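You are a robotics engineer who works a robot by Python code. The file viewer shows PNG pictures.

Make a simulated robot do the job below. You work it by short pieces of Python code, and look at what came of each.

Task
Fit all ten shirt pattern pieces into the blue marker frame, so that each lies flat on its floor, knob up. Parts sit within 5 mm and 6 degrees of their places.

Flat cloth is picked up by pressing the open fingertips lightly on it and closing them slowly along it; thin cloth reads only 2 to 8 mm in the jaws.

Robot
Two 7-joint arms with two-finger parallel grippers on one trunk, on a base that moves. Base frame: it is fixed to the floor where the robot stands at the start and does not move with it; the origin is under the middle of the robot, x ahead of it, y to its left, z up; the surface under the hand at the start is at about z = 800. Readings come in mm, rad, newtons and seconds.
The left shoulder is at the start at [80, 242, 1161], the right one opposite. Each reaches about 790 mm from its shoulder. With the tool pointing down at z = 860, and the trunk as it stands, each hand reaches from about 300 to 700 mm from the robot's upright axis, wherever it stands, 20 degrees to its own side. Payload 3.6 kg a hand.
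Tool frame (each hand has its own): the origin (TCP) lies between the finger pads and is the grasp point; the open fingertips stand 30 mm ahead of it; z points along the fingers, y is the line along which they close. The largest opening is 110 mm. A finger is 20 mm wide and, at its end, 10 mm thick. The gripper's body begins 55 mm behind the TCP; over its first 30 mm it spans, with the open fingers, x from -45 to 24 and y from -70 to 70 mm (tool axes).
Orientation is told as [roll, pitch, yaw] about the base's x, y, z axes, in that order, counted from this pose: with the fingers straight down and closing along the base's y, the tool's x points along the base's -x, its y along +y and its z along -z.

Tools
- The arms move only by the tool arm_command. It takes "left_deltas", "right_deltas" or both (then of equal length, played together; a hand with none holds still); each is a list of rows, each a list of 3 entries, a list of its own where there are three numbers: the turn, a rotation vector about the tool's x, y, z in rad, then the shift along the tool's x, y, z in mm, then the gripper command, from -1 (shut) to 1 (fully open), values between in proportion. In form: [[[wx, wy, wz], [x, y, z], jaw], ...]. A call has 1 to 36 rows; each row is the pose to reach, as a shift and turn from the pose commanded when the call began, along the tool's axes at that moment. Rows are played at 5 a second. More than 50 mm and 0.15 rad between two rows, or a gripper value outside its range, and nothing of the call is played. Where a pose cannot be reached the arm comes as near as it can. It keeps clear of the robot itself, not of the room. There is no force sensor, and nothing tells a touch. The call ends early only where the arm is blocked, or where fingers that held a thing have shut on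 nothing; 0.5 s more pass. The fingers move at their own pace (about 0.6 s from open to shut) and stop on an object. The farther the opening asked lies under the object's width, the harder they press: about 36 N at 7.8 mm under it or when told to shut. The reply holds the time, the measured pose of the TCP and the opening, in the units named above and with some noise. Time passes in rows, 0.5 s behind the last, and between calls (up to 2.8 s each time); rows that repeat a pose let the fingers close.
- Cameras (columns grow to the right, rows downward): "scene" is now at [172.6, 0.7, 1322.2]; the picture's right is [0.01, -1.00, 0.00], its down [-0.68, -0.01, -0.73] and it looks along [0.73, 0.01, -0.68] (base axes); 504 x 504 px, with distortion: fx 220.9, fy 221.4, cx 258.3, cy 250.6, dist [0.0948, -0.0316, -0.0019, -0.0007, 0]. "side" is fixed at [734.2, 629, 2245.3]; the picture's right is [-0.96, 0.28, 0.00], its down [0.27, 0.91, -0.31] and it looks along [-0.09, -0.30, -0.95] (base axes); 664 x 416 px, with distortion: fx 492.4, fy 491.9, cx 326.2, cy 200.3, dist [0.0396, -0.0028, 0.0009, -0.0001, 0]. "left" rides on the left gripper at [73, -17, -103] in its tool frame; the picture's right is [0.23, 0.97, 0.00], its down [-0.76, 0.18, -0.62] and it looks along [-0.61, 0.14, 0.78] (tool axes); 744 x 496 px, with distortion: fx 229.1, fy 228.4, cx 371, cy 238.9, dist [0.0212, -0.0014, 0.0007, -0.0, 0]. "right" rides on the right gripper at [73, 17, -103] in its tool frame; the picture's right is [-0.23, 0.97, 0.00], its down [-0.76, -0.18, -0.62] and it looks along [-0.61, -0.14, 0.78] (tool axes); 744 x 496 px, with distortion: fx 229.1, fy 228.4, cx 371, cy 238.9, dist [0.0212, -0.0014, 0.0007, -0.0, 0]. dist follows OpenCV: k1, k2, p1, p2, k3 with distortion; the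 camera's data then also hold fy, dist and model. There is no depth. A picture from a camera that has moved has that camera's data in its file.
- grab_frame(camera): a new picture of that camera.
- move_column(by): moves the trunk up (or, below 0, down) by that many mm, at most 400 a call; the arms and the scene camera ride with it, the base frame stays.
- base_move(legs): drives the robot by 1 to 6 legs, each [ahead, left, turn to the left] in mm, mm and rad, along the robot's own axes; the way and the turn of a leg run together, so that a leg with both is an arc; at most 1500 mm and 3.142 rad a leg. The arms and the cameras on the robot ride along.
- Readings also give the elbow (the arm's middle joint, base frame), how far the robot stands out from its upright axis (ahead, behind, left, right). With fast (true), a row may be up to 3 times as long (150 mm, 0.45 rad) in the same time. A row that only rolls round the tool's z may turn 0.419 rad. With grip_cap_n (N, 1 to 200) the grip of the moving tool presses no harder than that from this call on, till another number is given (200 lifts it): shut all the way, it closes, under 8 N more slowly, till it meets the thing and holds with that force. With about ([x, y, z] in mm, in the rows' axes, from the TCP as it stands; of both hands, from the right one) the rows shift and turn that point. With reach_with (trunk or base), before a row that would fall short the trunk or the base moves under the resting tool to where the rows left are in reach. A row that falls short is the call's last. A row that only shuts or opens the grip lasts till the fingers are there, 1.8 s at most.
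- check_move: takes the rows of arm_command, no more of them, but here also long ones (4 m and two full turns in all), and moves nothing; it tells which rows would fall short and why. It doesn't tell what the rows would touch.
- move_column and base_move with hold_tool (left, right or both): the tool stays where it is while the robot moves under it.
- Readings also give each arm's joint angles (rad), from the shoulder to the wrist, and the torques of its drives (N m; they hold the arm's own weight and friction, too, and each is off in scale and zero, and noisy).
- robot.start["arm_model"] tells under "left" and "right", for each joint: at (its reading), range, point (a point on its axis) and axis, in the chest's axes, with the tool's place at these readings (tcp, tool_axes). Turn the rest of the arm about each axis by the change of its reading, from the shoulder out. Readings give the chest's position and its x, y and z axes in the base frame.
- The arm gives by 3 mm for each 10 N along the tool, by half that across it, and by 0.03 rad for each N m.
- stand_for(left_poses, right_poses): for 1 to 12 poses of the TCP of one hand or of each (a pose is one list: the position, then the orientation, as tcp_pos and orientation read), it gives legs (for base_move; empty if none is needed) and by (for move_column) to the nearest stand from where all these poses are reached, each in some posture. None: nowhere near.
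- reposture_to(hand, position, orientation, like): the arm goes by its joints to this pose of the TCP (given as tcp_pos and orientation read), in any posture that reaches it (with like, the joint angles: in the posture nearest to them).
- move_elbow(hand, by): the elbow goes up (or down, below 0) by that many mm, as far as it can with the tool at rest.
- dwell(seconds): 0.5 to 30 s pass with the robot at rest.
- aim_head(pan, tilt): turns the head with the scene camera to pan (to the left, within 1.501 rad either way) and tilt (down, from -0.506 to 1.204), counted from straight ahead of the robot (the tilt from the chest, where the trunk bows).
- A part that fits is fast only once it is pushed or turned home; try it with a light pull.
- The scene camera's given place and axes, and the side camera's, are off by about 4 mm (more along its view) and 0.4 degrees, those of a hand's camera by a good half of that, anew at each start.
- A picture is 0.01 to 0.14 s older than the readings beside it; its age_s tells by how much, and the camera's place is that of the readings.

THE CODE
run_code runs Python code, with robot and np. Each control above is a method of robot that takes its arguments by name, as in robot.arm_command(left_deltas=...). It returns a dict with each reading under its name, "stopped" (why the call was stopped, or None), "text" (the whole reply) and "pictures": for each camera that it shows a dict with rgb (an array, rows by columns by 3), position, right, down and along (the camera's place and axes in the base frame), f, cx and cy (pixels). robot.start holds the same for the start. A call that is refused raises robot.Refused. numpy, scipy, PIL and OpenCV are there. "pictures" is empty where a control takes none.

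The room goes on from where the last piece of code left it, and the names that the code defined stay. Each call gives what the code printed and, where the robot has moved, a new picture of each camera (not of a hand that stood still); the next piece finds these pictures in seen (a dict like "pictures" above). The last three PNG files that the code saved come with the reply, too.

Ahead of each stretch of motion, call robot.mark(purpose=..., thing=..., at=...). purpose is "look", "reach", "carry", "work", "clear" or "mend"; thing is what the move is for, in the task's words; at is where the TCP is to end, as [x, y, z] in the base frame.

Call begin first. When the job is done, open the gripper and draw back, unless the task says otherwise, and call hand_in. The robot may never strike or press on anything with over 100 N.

Request:
begin()

```text
The code runs in /workdir/runs/start0.
time: 0.0
left_tcp_pos: [477.0, 267.8, 1045.0]
left_orientation: [0.0, 0.0, 0.001]
left_finger_gap: 109.8
left_joint angles: [1.773, 0.942, -1.374, 1.869, 2.449, -2.225, 1.731]
left_joint torques: [12.37, -0.98, 7.04, -0.81, 0.05, -0.08, -0.14]
left_elbow: [283.7, 477.2, 1173.4]
right_tcp_pos: [401.0, -95.5, 1101.8]
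right_orientation: [0.0, 0.002, -0.002]
right_finger_gap: 110.0
right_joint angles: [2.222, 0.538, -1.677, 1.995, -1.728, 1.862, -2.307]
right_joint torques: [12.59, -0.15, 6.02, -2.64, 0.0, 0.08, -0.02]
right_elbow: [335.1, -377.4, 1289.8]
trunk travel left (down, up): [-278.0, 485.0]
robot x, y, heading: [3.0, -2.1, 0.003]
stands out: [531.0, 270.0, 547.0, 438.0]
chest position: [62.3, -1.4, 1164.5]
chest axes: [[0.9857, 0.0, -0.1687], [0.0, 1.0, -0.0001], [0.1687, 0.0001, 0.9857]]
head pan, tilt: [0.007, 0.75]
at 0 s; pictures: scene, right, left, side
```

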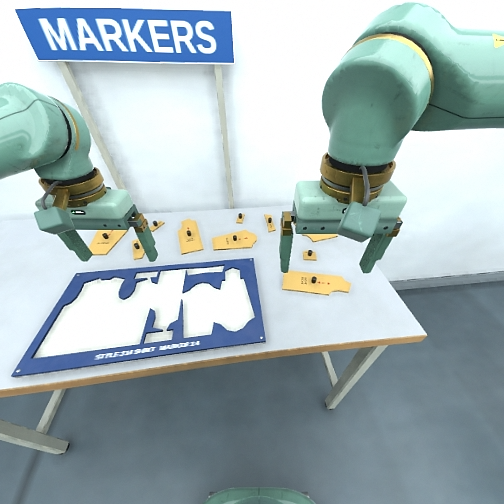

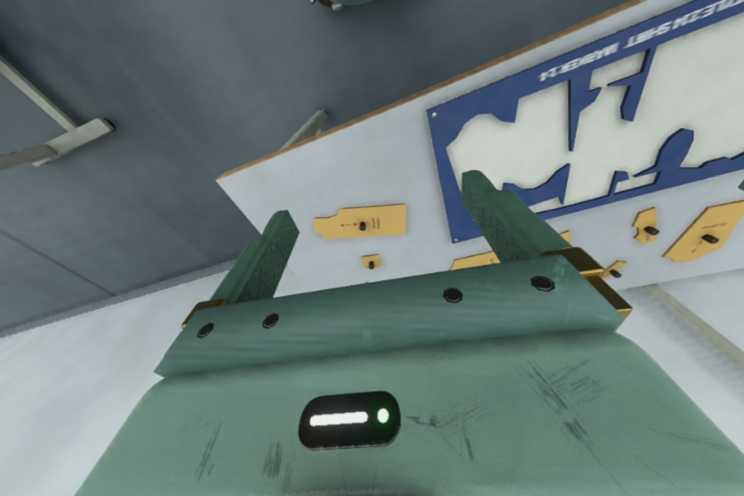

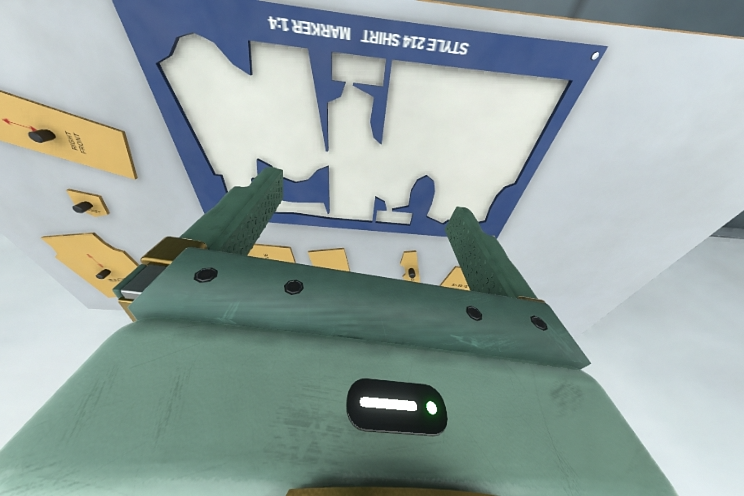

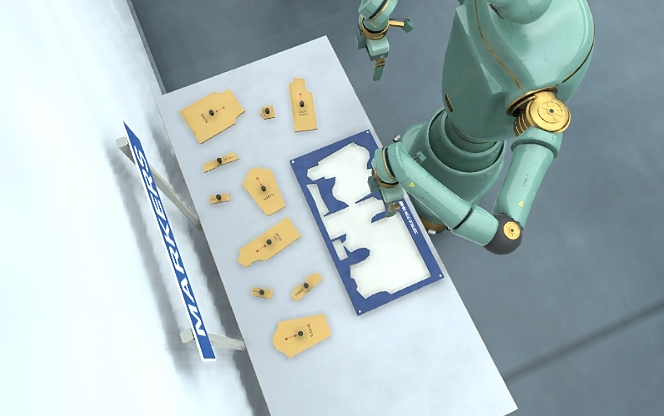

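```python
import cv2, numpy as np
from PIL import Image
S=robot.start
print(S.keys())
for k,v in S.items():
    if k not in('pictures','text'): print(k,v)
for c,p in S['pictures'].items():
    print(c,{k:(v if k!='rgb' else v.shape) for k,v in p.items()})
im=S['pictures']['side']['rgb']
Image.fromarray(cv2.resize(im[30:400,140:470],None,fx=4,fy=4,interpolation=cv2.INTER_CUBIC)).save('side_big.png')
im=S['pictures']['scene']['rgb']
Image.fromarray(cv2.resize(im[190:400,0:440],None,fx=4,fy=4,interpolation=cv2.INTER_CUBIC)).save('scene_big.png')
im=S['pictures']['left']['rgb']
Image.fromarray(cv2.resize(im[0:320,0:640],None,fx=2.5,fy=2.5,interpolation=cv2.INTER_CUBIC)).save('left_big.png')
```

```text
dict_keys(['stopped', 'text', 'time', 'left_tcp_pos', 'left_orientation', 'left_finger_gap', 'left_joint angles', 'left_joint torques', 'left_elbow', 'right_tcp_pos', 'right_orientation', 'right_finger_gap', 'right_joint angles', 'right_joint torques', 'right_elbow', 'trunk travel left (down, up)', 'robot x, y, heading', 'stands out', 'chest position', 'chest axes', 'head pan, tilt', 'pictures', 'arm_model'])
stopped None
time 0.0
left_tcp_pos [477.0, 267.8, 1045.0]
left_orientation [0.0, 0.0, 0.001]
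left_finger_gap 109.8
left_joint angles [1.773, 0.942, -1.374, 1.869, 2.449, -2.225, 1.731]
left_joint torques [12.37, -0.98, 7.04, -0.81, 0.05, -0.08, -0.14]
left_elbow [283.7, 477.2, 1173.4]
right_tcp_pos [401.0, -95.5, 1101.8]
right_orientation [0.0, 0.002, -0.002]
right_finger_gap 110.0
right_joint angles [2.222, 0.538, -1.677, 1.995, -1.728, 1.862, -2.307]
right_joint torques [12.59, -0.15, 6.02, -2.64, 0.0, 0.08, -0.02]
right_elbow [335.1, -377.4, 1289.8]
trunk travel left (down, up) [-278.0, 485.0]
robot x, y, heading [3.0, -2.1, 0.003]
stands out [531.0, 270.0, 547.0, 438.0]
chest position [62.3, -1.4, 1164.5]
chest axes [[0.9857, 0.0, -0.1687], [0.0, 1.0, -0.0001], [0.1687, 0.0001, 0.9857]]
head pan, tilt [0.007, 0.75]
arm_model {'left': {'at': [1.77256, 0.94265, -1.37288, 1.8696, 2.44922, -2.22564, 1.73172], 'range': [[-1.15192, 2.96706], [-0.40143, 2.56563], [-2.56563, 2.56563], [0.03491, 2.51327], [-2.86234, 2.86234], [-2.86234, 2.86234], [-3.00197, 3.00197]], 'point': [[19.3, 173.6, 0.2], [19.3, 241.6, 0.2], [73.2, 317.4, 11.3], [220.4, 477.3, 47.3], [292.1, 422.2, 81.4], [397.0, 267.7, 140.5], [406.3, 267.7, 86.3]], 'axis': [[0.0, -1.0, -0.0001], [-0.201, -0.0001, 0.9796], [-0.5756, -0.8091, -0.1182], [0.3529, -0.1155, -0.9285], [-0.5355, 0.7889, -0.3016], [-0.9272, 0.1379, 0.3483], [-0.1692, 0.0002, 0.9856]], 'slides': [False, False, False, False, False, False, False], 'tcp': [429.1, 267.6, -46.8], 'tool_axes': [[-0.9856, -0.0012, -0.1691], [-0.0011, 1.0, -0.0004], [0.1692, -0.0002, -0.9856]]}, 'right': {'at': [2.22111, 0.53791, -1.67761, 1.99421, -1.72805, 1.86279, -2.30767], 'range': [[-1.15192, 2.96706], [-0.40143, 2.56563], [-2.56563, 2.56563], [0.03491, 2.51327], [-2.86234, 2.86234], [-2.86234, 2.86234], [-3.00197, 3.00197]], 'point': [[19.3, -173.8,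 0.2], [19.3, -241.8, 0.2], [83.3, -289.8, 48.9], [246.2, -376.8, 169.0], [283.6, -289.0, 184.7], [312.5, -95.3, 182.8], [321.7, -95.3, 128.6]], 'axis': [[0.0, -1.0, -0.0001], [0.6059, 0.0001, -0.7955], [0.6832, -0.5124, 0.5203], [-0.5591, 0.0914, 0.8241], [0.1477, 0.989, -0.0096], [-0.5481, 0.5818, -0.601], [0.1683, 0.0, -0.9857]], 'slides': [False, False, False, False, False, False, False], 'tcp': [344.5, -95.3, -4.5], 'tool_axes': [[-0.9857, -0.0003, -0.1683], [-0.0003, 1.0, 0.0], [0.1683, 0.0, -0.9857]]}}
scene {'position': array([1.7260e+02, 7.0000e-01, 1.3222e+03]), 'right': array([ 7.8e-03, -1.0e+00,  1.0e-04]), 'down': array([-0.6828, -0.0054, -0.7306]), 'along': array([ 0.7306,  0.0057, -0.6828]), 'f': 220.9, 'cx': 258.3, 'cy': 250.6, 'fy': 221.4, 'dist': array([ 0.0948, -0.0316, -0.0019, -0.0007,  0.    ]), 'model': 'radial', 'age_s': 0.037, 'rgb': (504, 504, 3)}
right {'position': array([ 328.3,  -76.7, 1204. ]), 'right': array([ 2.275e-01,  9.738e-01, -7.000e-04]), 'down': array([ 0.762 , -0.1776,  0.6228]), 'along': array([ 0.6063, -0.1421, -0.7824]), 'f': 229.1, 'cx': 371.0, 'cy': 238.9, 'fy': 228.4, 'dist': array([ 0.0212, -0.0014,  0.0007, -0.    ,  0.    ]), 'model': 'radial', 'age_s': 0.023, 'rgb': (496, 744, 3)}
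left {'position': array([ 404.2,  249.4, 1148.5]), 'right': array([-0.2288,  0.9735, -0.0011]), 'down': array([0.7615, 0.1796, 0.6228]), 'along': array([ 0.6065,  0.1415, -0.7824]), 'f': 229.1, 'cx': 371.0, 'cy': 238.9, 'fy': 228.4, 'dist': array([ 0.0212, -0.0014,  0.0007, -0.    ,  0.    ]), 'model': 'radial', 'age_s': 0.043, 'rgb': (496, 744, 3)}
side {'position': array([ 734.2,  629. , 2245.3]), 'right': array([-0.9597,  0.2811,  0.    ]), 'down': array([ 0.2672,  0.9121, -0.3108]), 'along': array([-0.0874, -0.2983, -0.9505]), 'f': 492.4, 'cx': 326.2, 'cy': 200.3, 'fy': 491.9, 'dist': array([ 0.0396, -0.0028,  0.0009, -0.0001,  0.    ]), 'model': 'radial', 'age_s': 0.037, 'rgb': (416, 664, 3)}
at 0 s; pictures: side_big.png, scene_big.png, left_big.png
```

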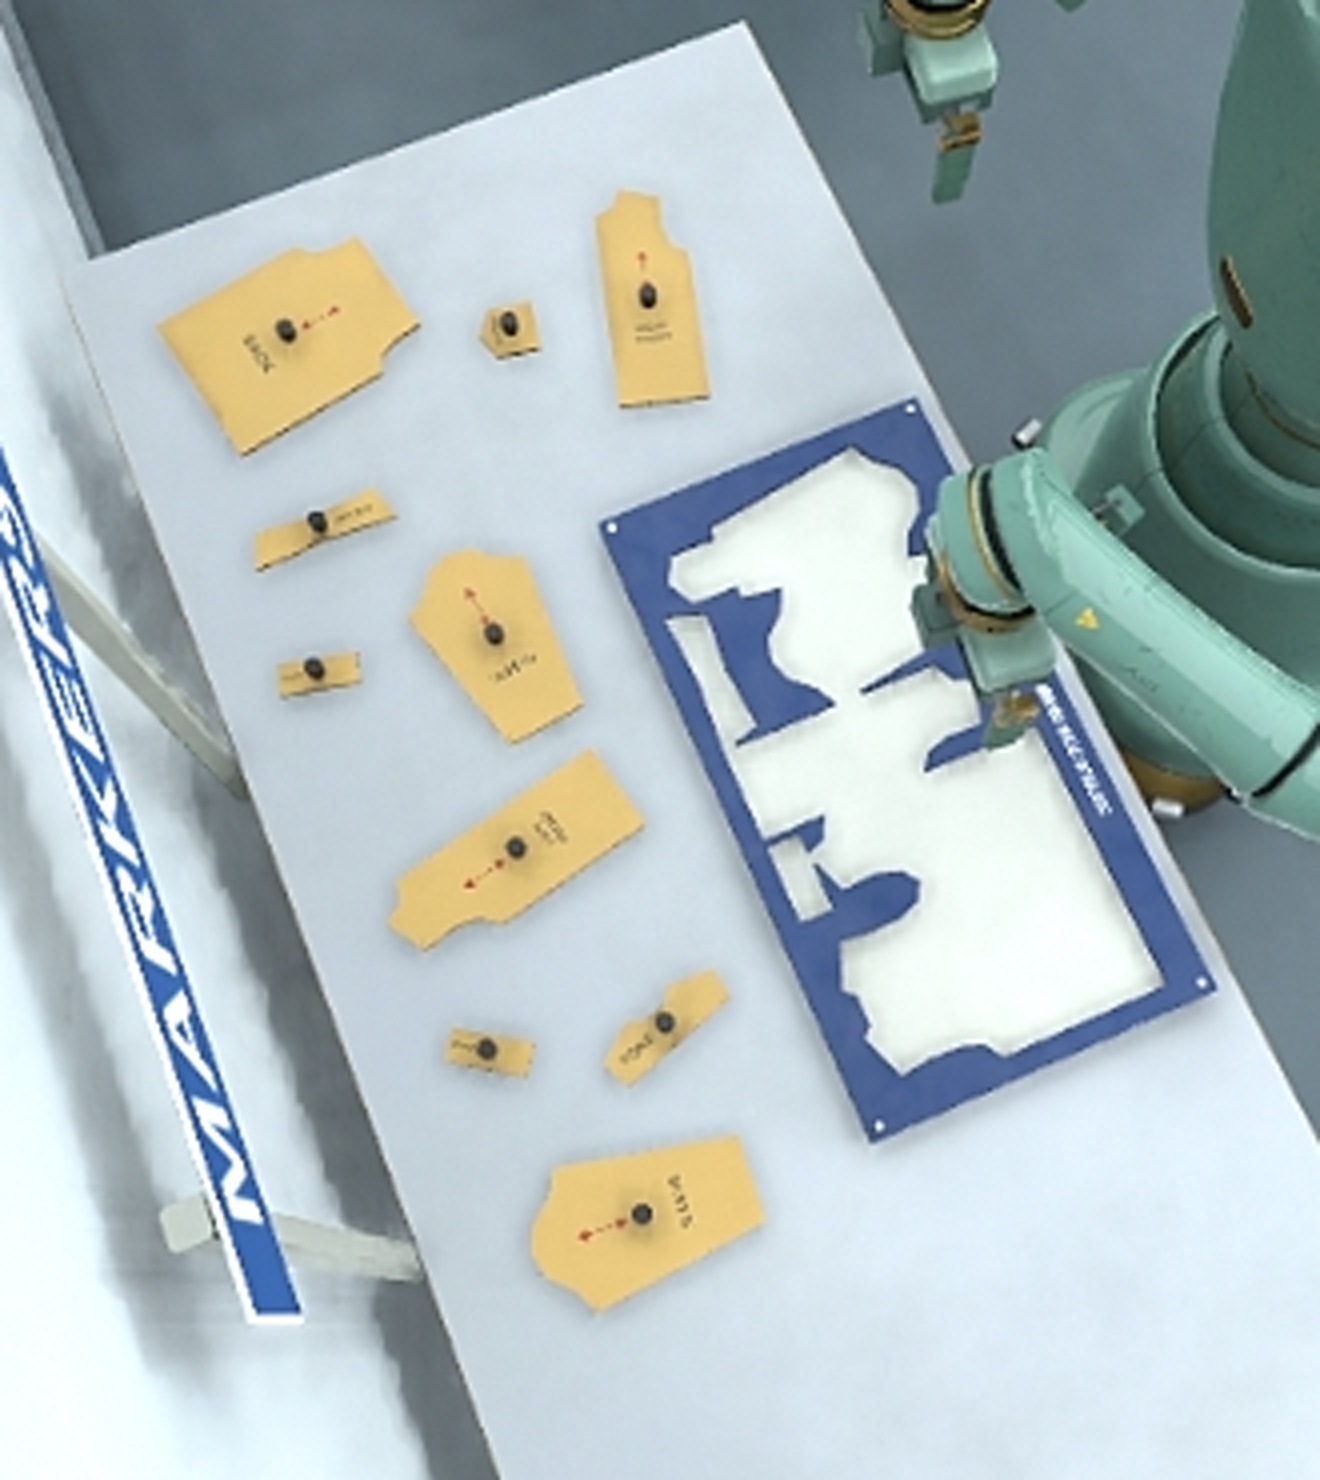

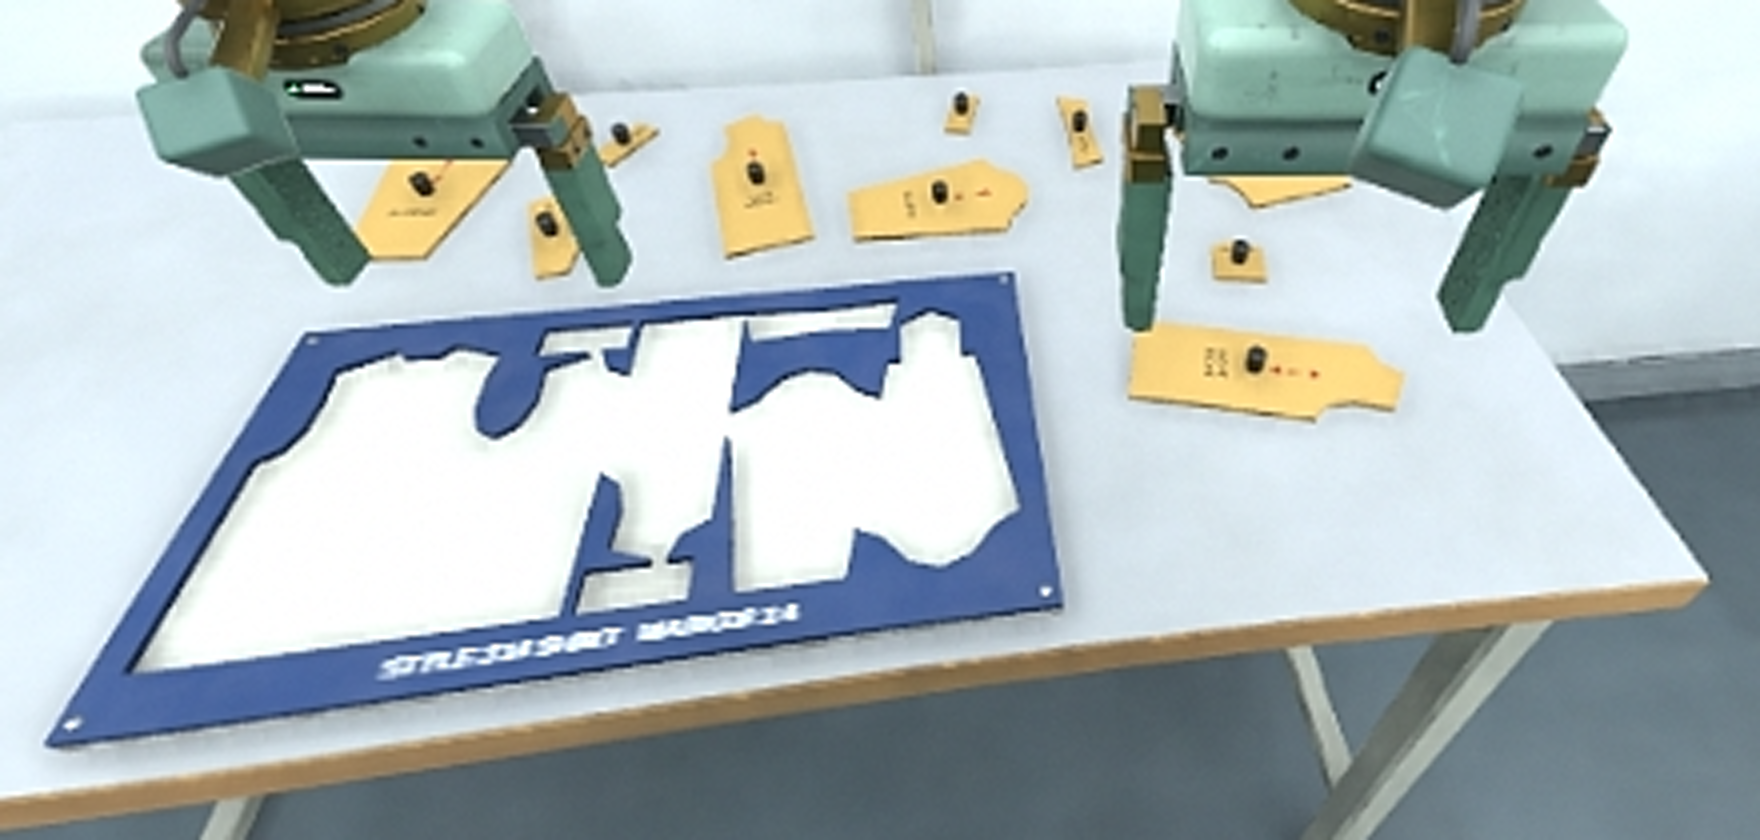

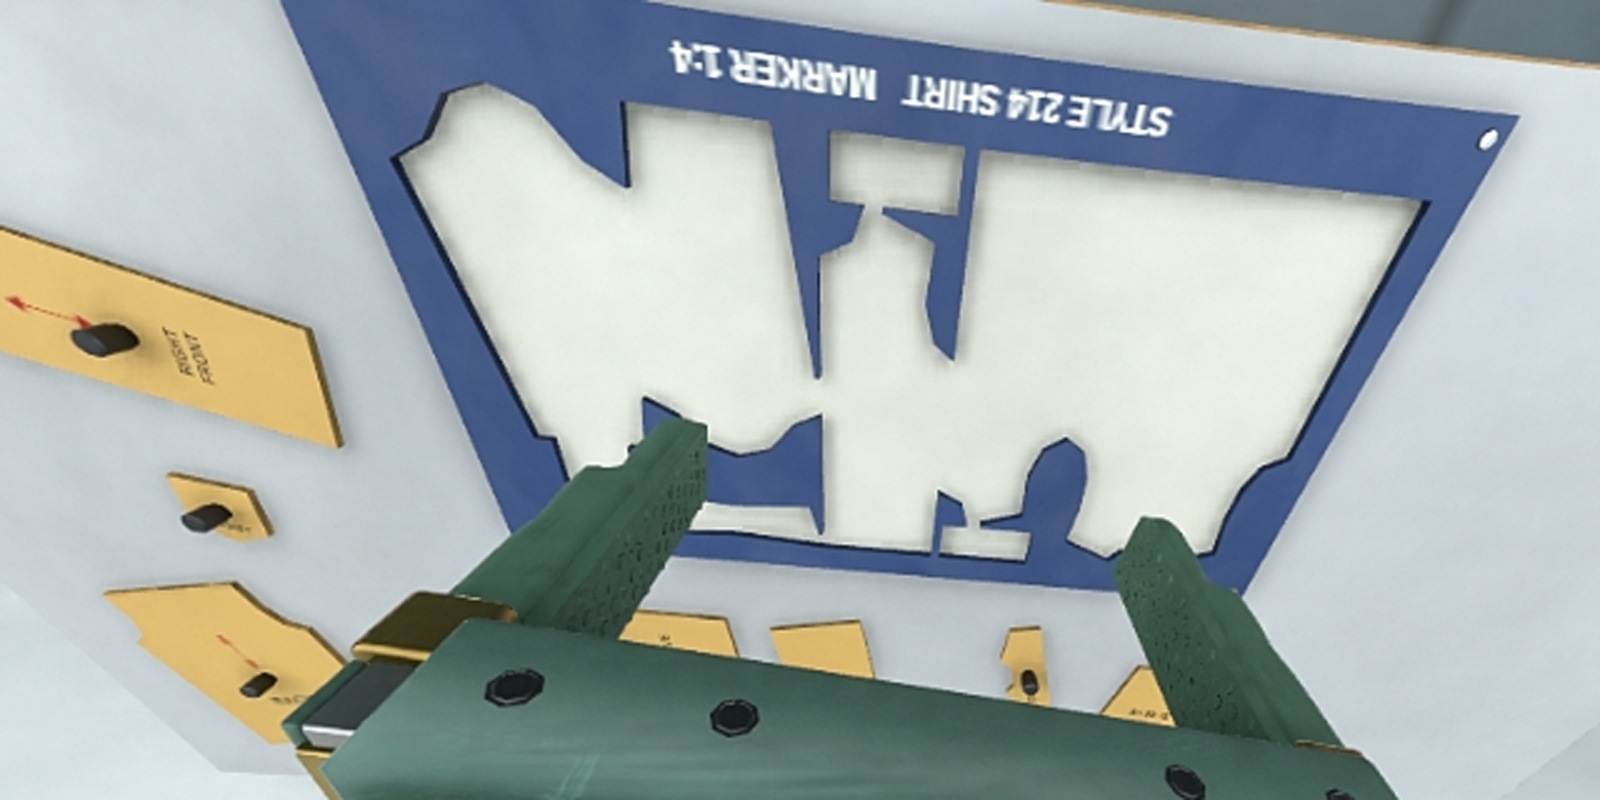

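```python
from scipy.spatial.transform import Rotation as Rot
from scipy.optimize import least_squares, minimize
def camR(p):
    M=np.array([p['right'],p['down'],p['along']],float)
    U,_,Vt=np.linalg.svd(M); return U@Vt
def camK(p): return np.array([[p['f'],0,p['cx']],[0,p['fy'],p['cy']],[0,0,1.]])
def proj(p,P):
    P=np.asarray(P,float); sh=P.shape[:-1]
    Q=(P.reshape(-1,3)-p['position'])@camR(p).T
    z=np.where(Q[:,2]>1,Q[:,2],np.nan)
    x=Q[:,0]/z;y=Q[:,1]/z
    k1,k2,p1,p2,k3=p['dist']; r2=x*x+y*y
    r2=np.where(r2>(2.6 if p['f']<225 else 8),np.nan,r2)
    rad=1+k1*r2+k2*r2**2+k3*r2**3
    xd=x*rad+2*p1*x*y+p2*(r2+2*x*x); yd=y*rad+p1*(r2+2*y*y)+2*p2*x*y
    return np.stack([p['f']*xd+p['cx'],p['fy']*yd+p['cy']],-1).reshape(sh+(2,))
def rays(p,uv):
    uv=np.asarray(uv,float).reshape(-1,1,2)
    n=cv2.undistortPointsIter(uv,camK(p),np.array(p['dist'],float),None,None,(cv2.TERM_CRITERIA_COUNT|cv2.TERM_CRITERIA_EPS,50,1e-9)).reshape(-1,2)
    d=np.c_[n,np.ones(len(n))]@camR(p)
    return d/np.linalg.norm(d,axis=1,keepdims=True)
def back(p,uv,z):
    d=rays(p,uv); t=(z-p['position'][2])/d[:,2]
    return p['position']+d*t[:,None]
def ortho(p,z,x0,x1,y0,y1,s=1.5,img=None):
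    # image: up = +x, left = +y
    xs=x1-(np.arange(int((x1-x0)*s))+.5)/s; ys=y1-(np.arange(int((y1-y0)*s))+.5)/s
    X,Y=np.meshgrid(xs,ys,indexing='ij')
    uv=proj(p,np.stack([X,Y,np.full_like(X,z)],-1)); uv=np.nan_to_num(uv,nan=-10).astype(np.float32)
    return cv2.remap(p['rgb'] if img is None else img,uv[...,0],uv[...,1],cv2.INTER_CUBIC)
def tri(obs):
    A=np.zeros((3,3));b=np.zeros(3);L=[]
    for p,uv in obs:
        d=rays(p,uv)[0];M=np.eye(3)-np.outer(d,d);A+=M;b+=M@p['position'];L.append((M,p['position']))
    P=np.linalg.solve(A,b); return P,[round(float(np.linalg.norm(M@(P-c))),2) for M,c in L]
def save(n,im): Image.fromarray(np.clip(im,0,255).astype(np.uint8)).save(n)
def grab(c,n=1):
    ps=[robot.grab_frame(camera=c) for i in range(n)]
    qs=[q['pictures'][c] for q in ps]
    p=dict(qs[-1]); p['rgb']=np.mean([q['rgb'].astype(np.float32) for q in qs],0)
    for k in('position','right','down','along'): p[k]=np.mean([q[k] for q in qs],0)
    p['r']=ps[-1]
    return p
r=robot.grab_frame(camera='side'); print(r['text'], r.keys())
P0={c:grab(c,6) for c in ('side','scene','left','right')}
for c in P0: print(c,P0[c]['position'],P0[c]['along'])
save('o_side.png',ortho(P0['side'],805,300,1100,-400,800,1.3))
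save('o_scene.png',ortho(P0['scene'],805,300,1100,-400,800,1.3))
save('o_left.png',ortho(P0['left'],805,300,1100,-400,800,1.3))
```

```text
taken dict_keys(['stopped', 'text', 'taken', 'pictures'])
side [ 734.2  629.  2245.3] [-0.0874 -0.2983 -0.9505]
scene [1.7260e+02 7.0000e-01 1.3222e+03] [ 0.7306  0.0057 -0.6828]
left [ 404.2  249.4 1148.5] [ 0.6065  0.1415 -0.7824]
right [ 328.3  -76.7 1204. ] [ 0.6063 -0.1421 -0.7824]
at 0 s; pictures: o_side.png, o_scene.png, o_left.png
```

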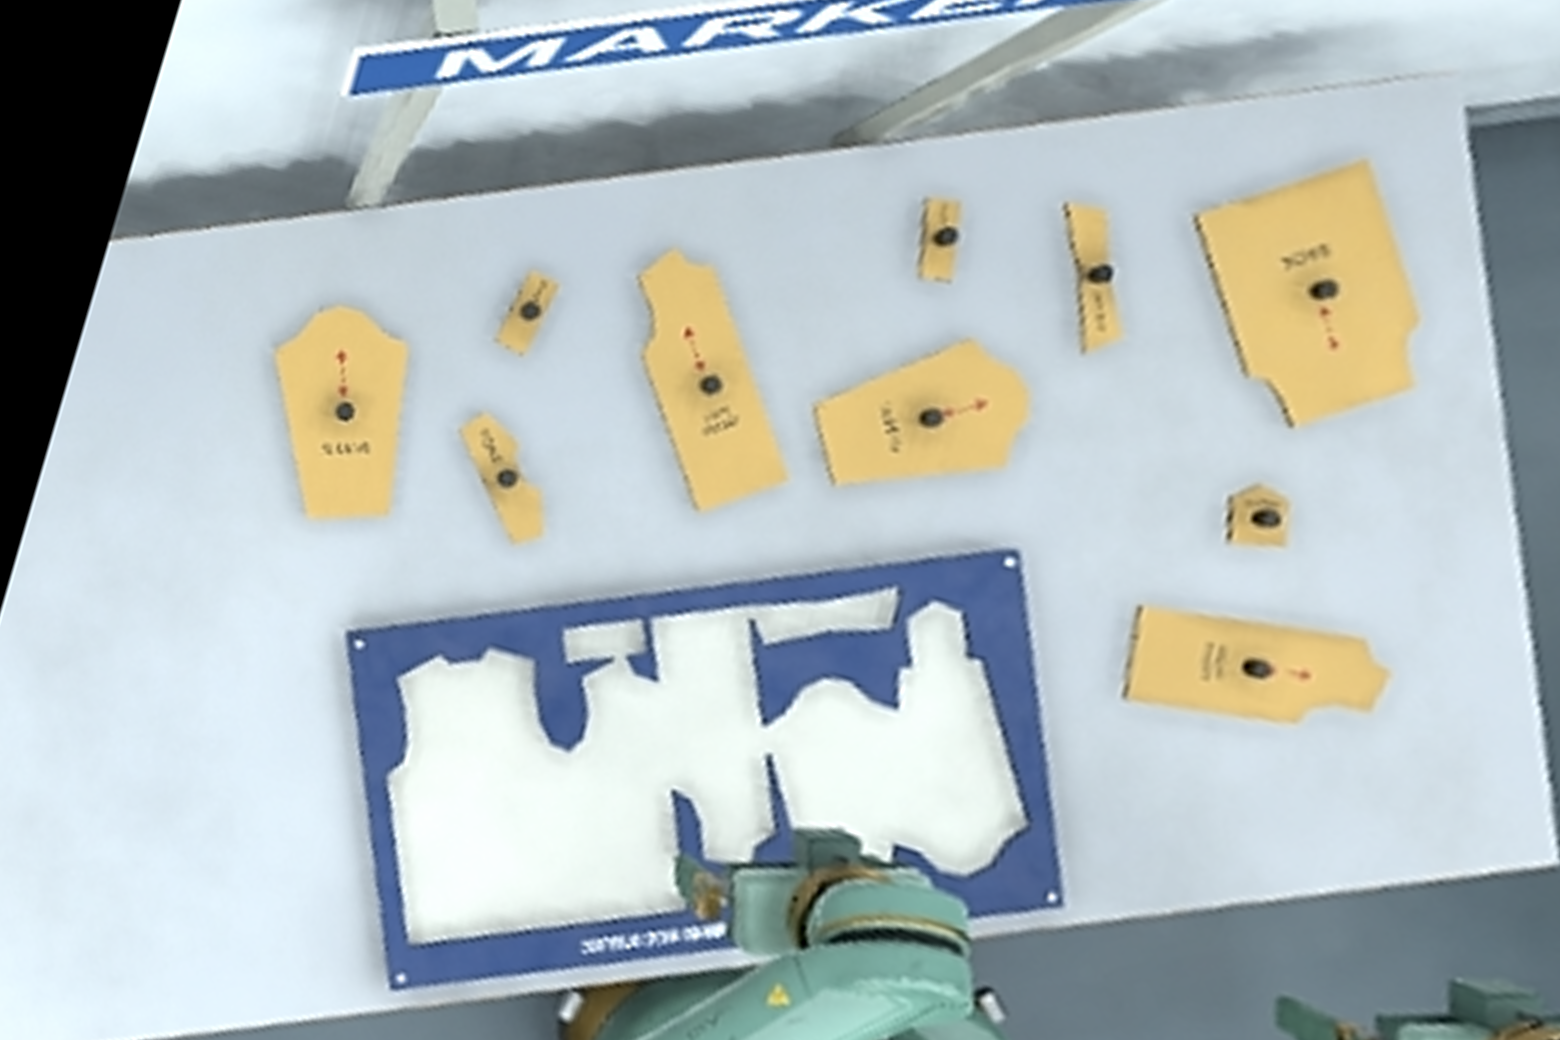

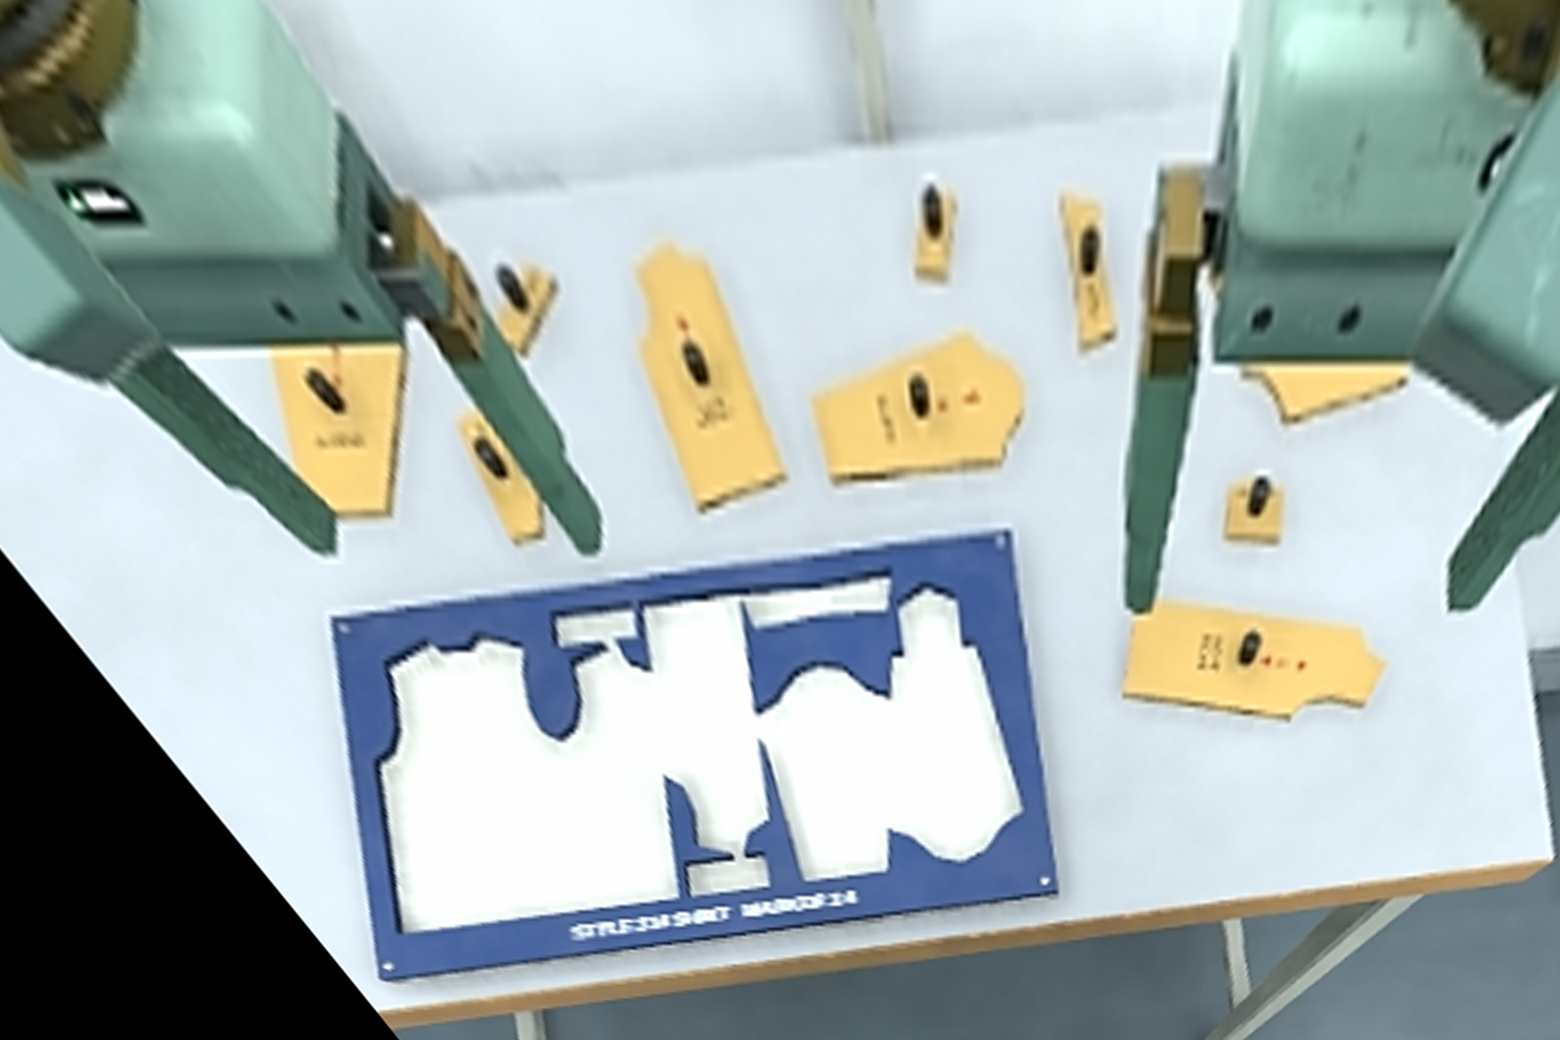

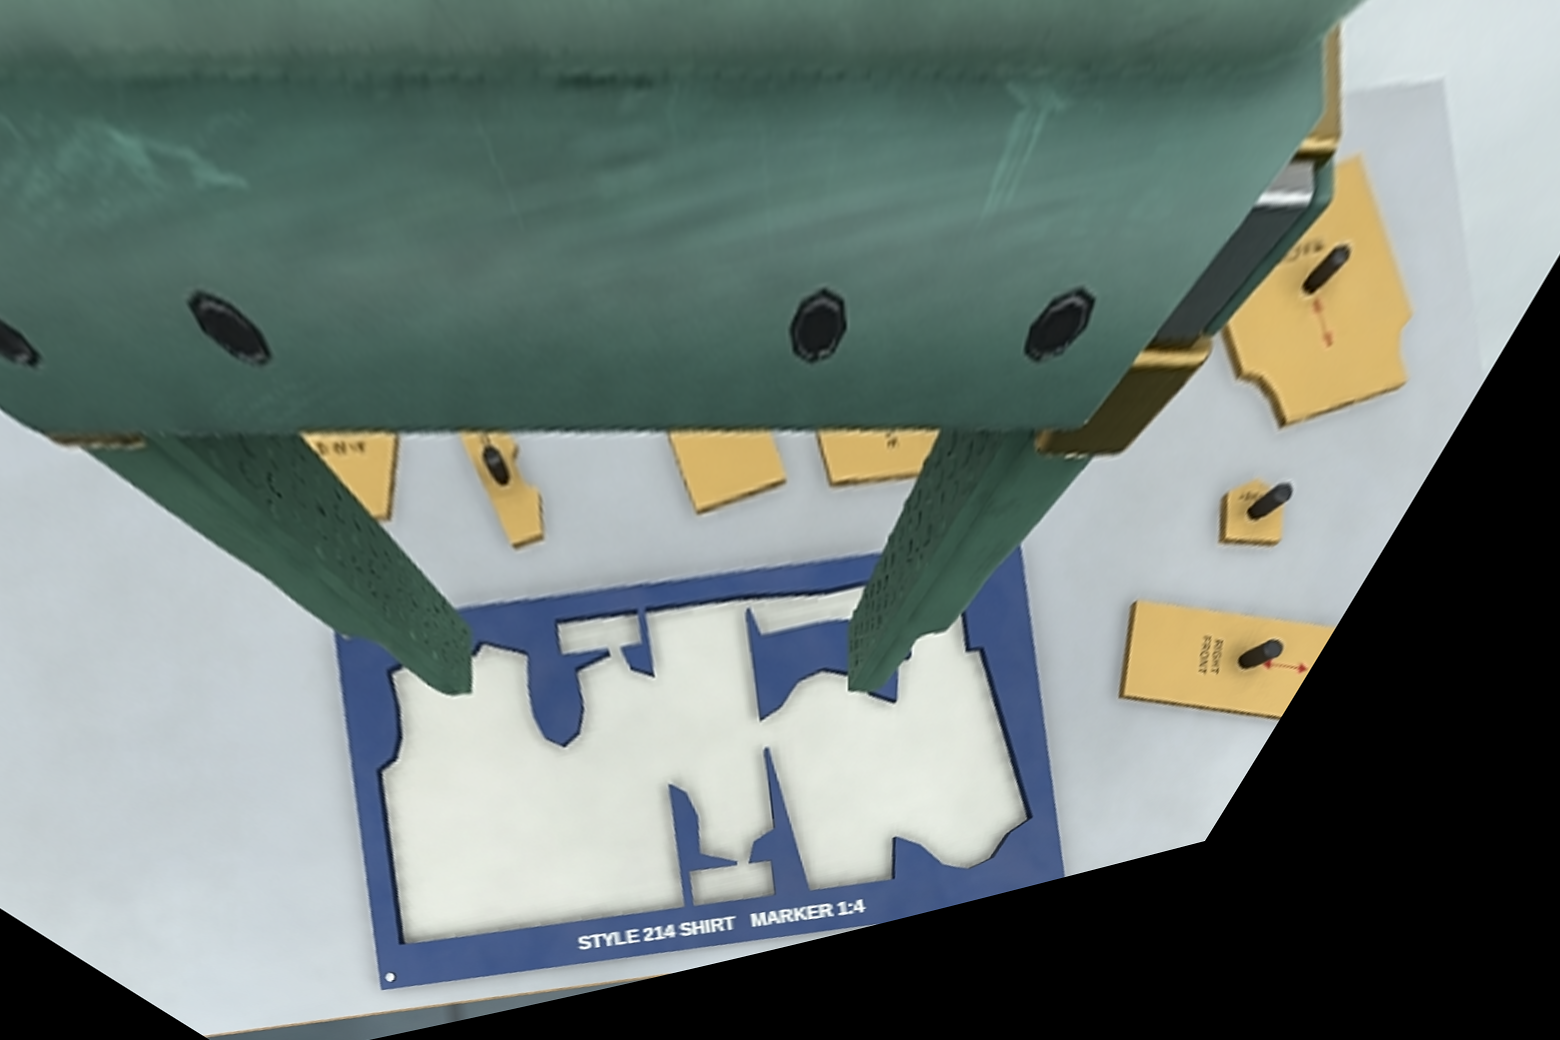

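```python
def crop(p,u0,v0,u1,v1,s):
    return cv2.resize(np.asarray(p['rgb'],np.float32)[v0:v1,u0:u1],None,fx=s,fy=s,interpolation=cv2.INTER_CUBIC)
def o2w(uv,x1=1100,y1=800,s=1.3): 
    uv=np.asarray(uv,float); return np.stack([x1-(uv[...,1]+.5)/s,y1-(uv[...,0]+.5)/s],-1)
def o2px(c,uv): return proj(P0[c],np.r_[o2w(uv),805])
for name,o in {'screwBL':{'side':(401,978),'scene':(388,966),'left':(390,977)},
 'screwBR':{'side':(1052,897),'scene':(1045,881)},
 'screwTR':{'side':(1010,562),'scene':(1001,541)},
 'U':{'side':(570,751),'scene':(559,741),'left':(564,746)},
 'RFc':{'side':(1128,697),'scene':(1125,692),'left':(1124,695)},
 'LFc':{'side':(788,481),'scene':(786,474),'left':(785,479)},
 }.items():
    print(name,tri([(P0[c],o2px(c,uv)) for c,uv in o.items()]))
save('a.png',ortho(P0['left'],813,320,700,-40,560,2.6))
save('b.png',ortho(P0['right'],813,320,800,-300,560,1.8))
save('c.png',crop(P0['side'],340,0,664,300,4))
```

```text
screwBL (array([350.96964547, 491.35905098, 816.22872706]), [1.08, 1.88, 1.04])
screwBR (array([413.63101409,  -3.33942157, 821.03976964]), [0.89, 0.89])
screwTR (array([668.10670231,  28.94275503, 820.37946144]), [0.22, 0.22])
U (array([523.02463168, 362.85831329, 814.08517182]), [0.24, 0.3, 0.46])
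RFc (array([564.49256036, -65.35246463, 807.2900595 ]), [1.61, 0.85, 1.81])
LFc (array([730.00113541, 194.6888201 , 807.82889708]), [0.52, 1.69, 1.78])
at 0 s; pictures: a.png, b.png, c.png
```

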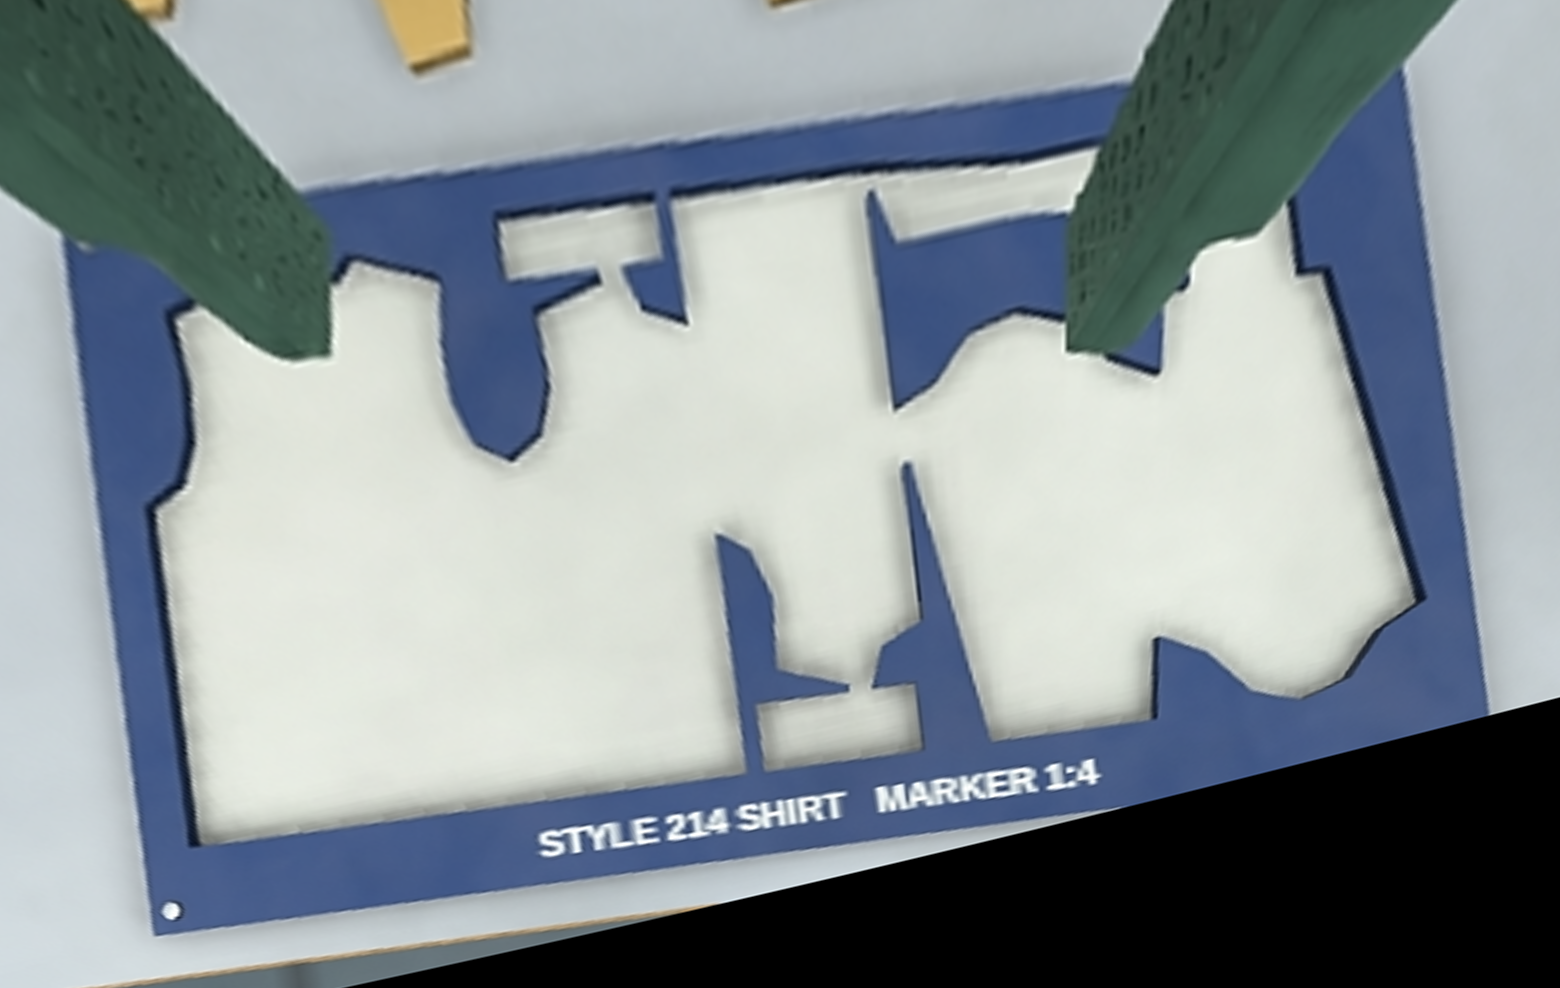

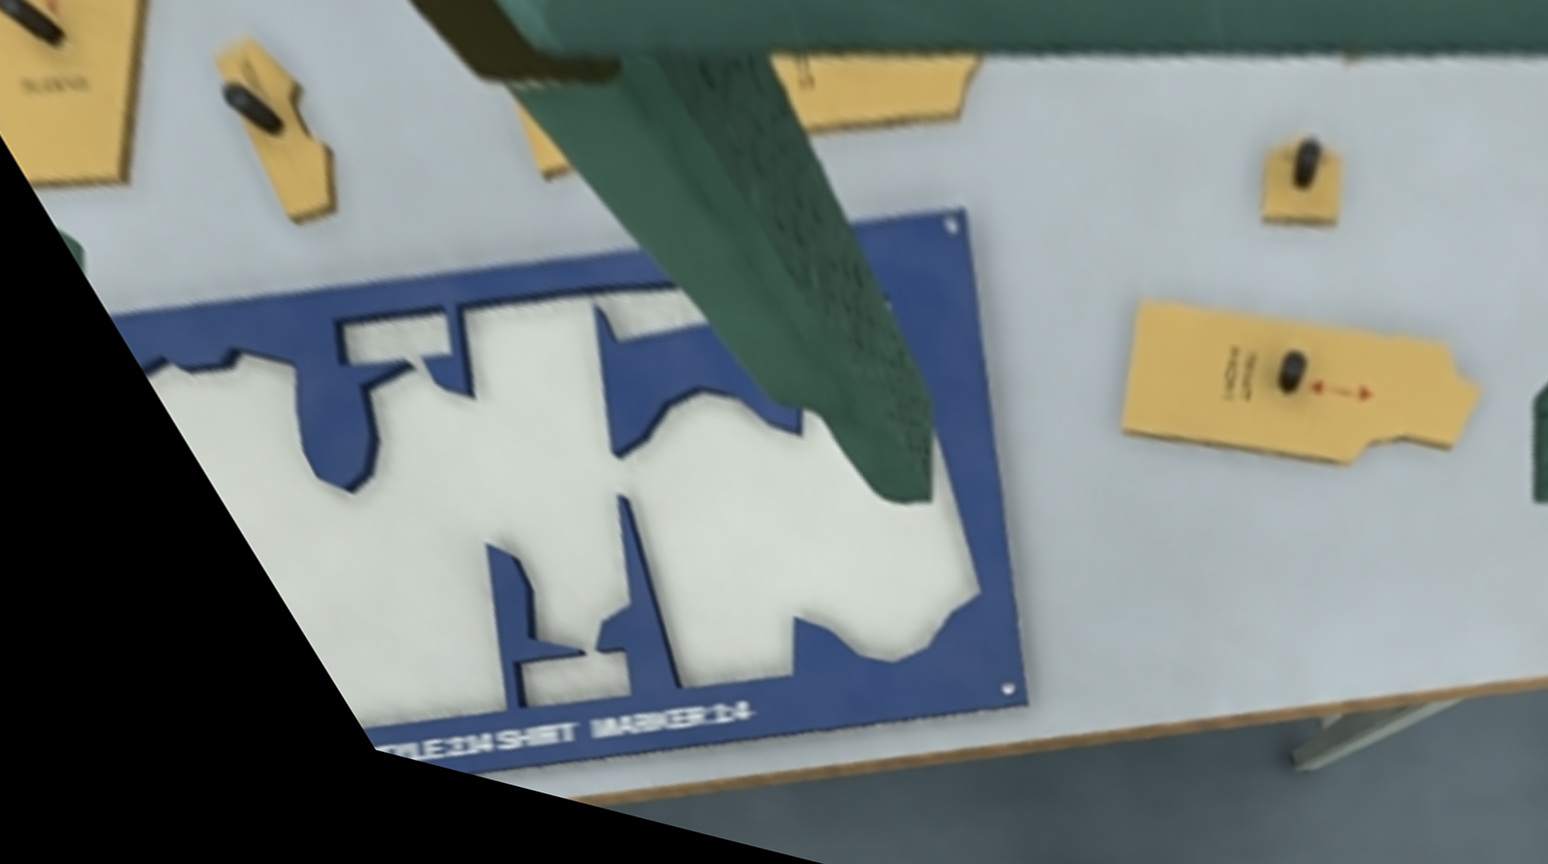

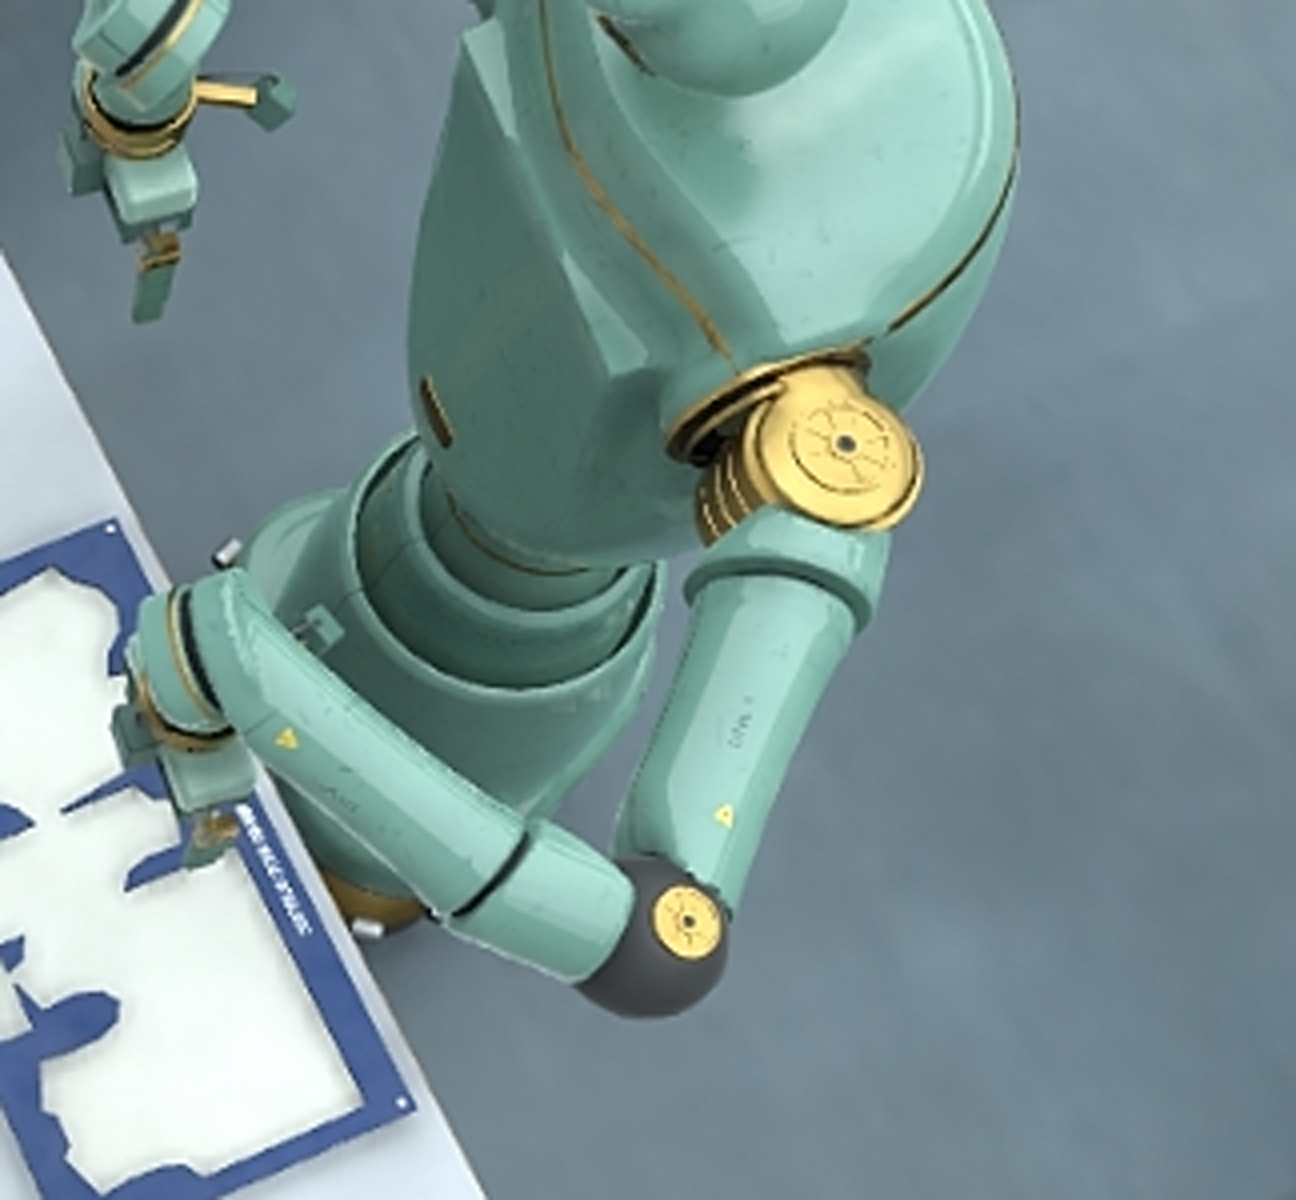

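```python
PO={ # outlines in o_side.png
'sleeveA':[(307,520),(388,518),(408,343),(384,333),(365,314),(341,305),(318,312),(298,334),(275,348)],
'cuffA':[(497,342),(522,355),(559,283),(534,270)],
'yoke':[(459,429),(515,545),(542,538),(543,495),(527,484),(517,463),(518,442),(484,411)],
'lfront':[(699,512),(788,482),(712,265),(692,264),(676,248),(639,273),(653,315),(652,338),(641,350)],
'sleeveB':[(814,407),(833,486),(1007,467),(1011,443),(1026,421),(1030,396),(1017,371),(993,359),(973,338)],
'cuffB':[(920,279),(950,282),(961,201),(928,197)],
'collar':[(1065,202),(1078,277),(1083,354),(1122,339),(1111,274),(1106,208)],
'back':[(1367,158),(1196,215),(1249,376),(1266,380),(1279,396),(1293,428),(1413,387),(1406,355),(1408,334),(1418,321)],
'pocket':[(1228,544),(1287,546),(1289,498),(1260,483),(1230,495)],
'rfront':[(1139,605),(1127,697),(1299,724),(1309,711),(1330,706),(1373,712),(1391,672),(1374,660),(1370,639)]}
def area(V): return .5*np.sum(V[:,0]*np.roll(V[:,1],-1)-V[:,1]*np.roll(V[:,0],-1))
def centroid(V):
    W=np.roll(V,-1,0);c=V[:,0]*W[:,1]-V[:,1]*W[:,0];return ((V+W)*c[:,None]).sum(0)/(3*c.sum())
PW={k:o2w(v) for k,v in PO.items()}
for k,V in PW.items(): print(k,round(area(V)),centroid(V).round(1))
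def Rtool(o): return Rot.from_euler('xyz',o).as_matrix()@np.diag([-1.,1,-1])
L=[[785,535,840,0,0,0],[860,393,840,0,0,0],[806,258,840,0,0,0],[470,430,840,0,0,0],[425,238,840,0,0,0]]
Rr=[[877,-207,840,0,0,0],[916,77,840,0,0,0],[887,-40,840,0,0,0],[425,238,840,0,0,0],[500,150,840,0,0,0]]
print(robot.stand_for(left_poses=L,right_poses=Rr))
print(robot.stand_for(left_poses=L))
print(robot.stand_for(right_poses=Rr))
print(robot.stand_for(right_poses=[[877,-207,840,0,0,-1.2],[470,430,840,0,0,1.7]]))
print(robot.stand_for(right_poses=[[877,-207,840,0,0,0]]))
```

```text
sleeveA 12693 [782.3 535.2]
cuffA 1350 [859.2 393.5]
yoke 3132 [732.1 411.2]
lfront 12915 [803.  256.2]
sleeveB 12654 [777.   87.4]
cuffB 1539 [915.7  76.7]
collar 3091 [887.4 -41.8]
back 23113 [ 875.5 -212.2]
pocket 1932 [ 701.7 -168.5]
rfront 12893 [ 586.8 -162.1]
{'stopped': None, 'text': 'legs: None\nby: None', 'legs': None, 'by': None, 'pictures': {}}
{'stopped': None, 'text': 'legs: [[225.0, 150.0, 0.0], [0.0, 0.0, -0.524]]\nby: 100.0', 'legs': [[225.0, 150.0, 0.0], [0.0, 0.0, -0.524]], 'by': 100.0, 'pictures': {}}
{'stopped': None, 'text': 'legs: [[225.0, 0.0, 0.0], [0.0, 0.0, 1.047]]\nby: 0.0', 'legs': [[225.0, 0.0, 0.0], [0.0, 0.0, 1.047]], 'by': 0.0, 'pictures': {}}
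{'stopped': None, 'text': 'legs: [[225.0, 75.0, 0.0], [0.0, 0.0, 1.047]]\nby: 0.0', 'legs': [[225.0, 75.0, 0.0], [0.0, 0.0, 1.047]], 'by': 0.0, 'pictures': {}}
{'stopped': None, 'text': 'legs: [[300.0, 0.0, 0.0], [0.0, 0.0, 0.262]]\nby: 0.0', 'legs': [[300.0, 0.0, 0.0], [0.0, 0.0, 0.262]], 'by': 0.0, 'pictures': {}}
at 0 s; pictures: scene, side
```

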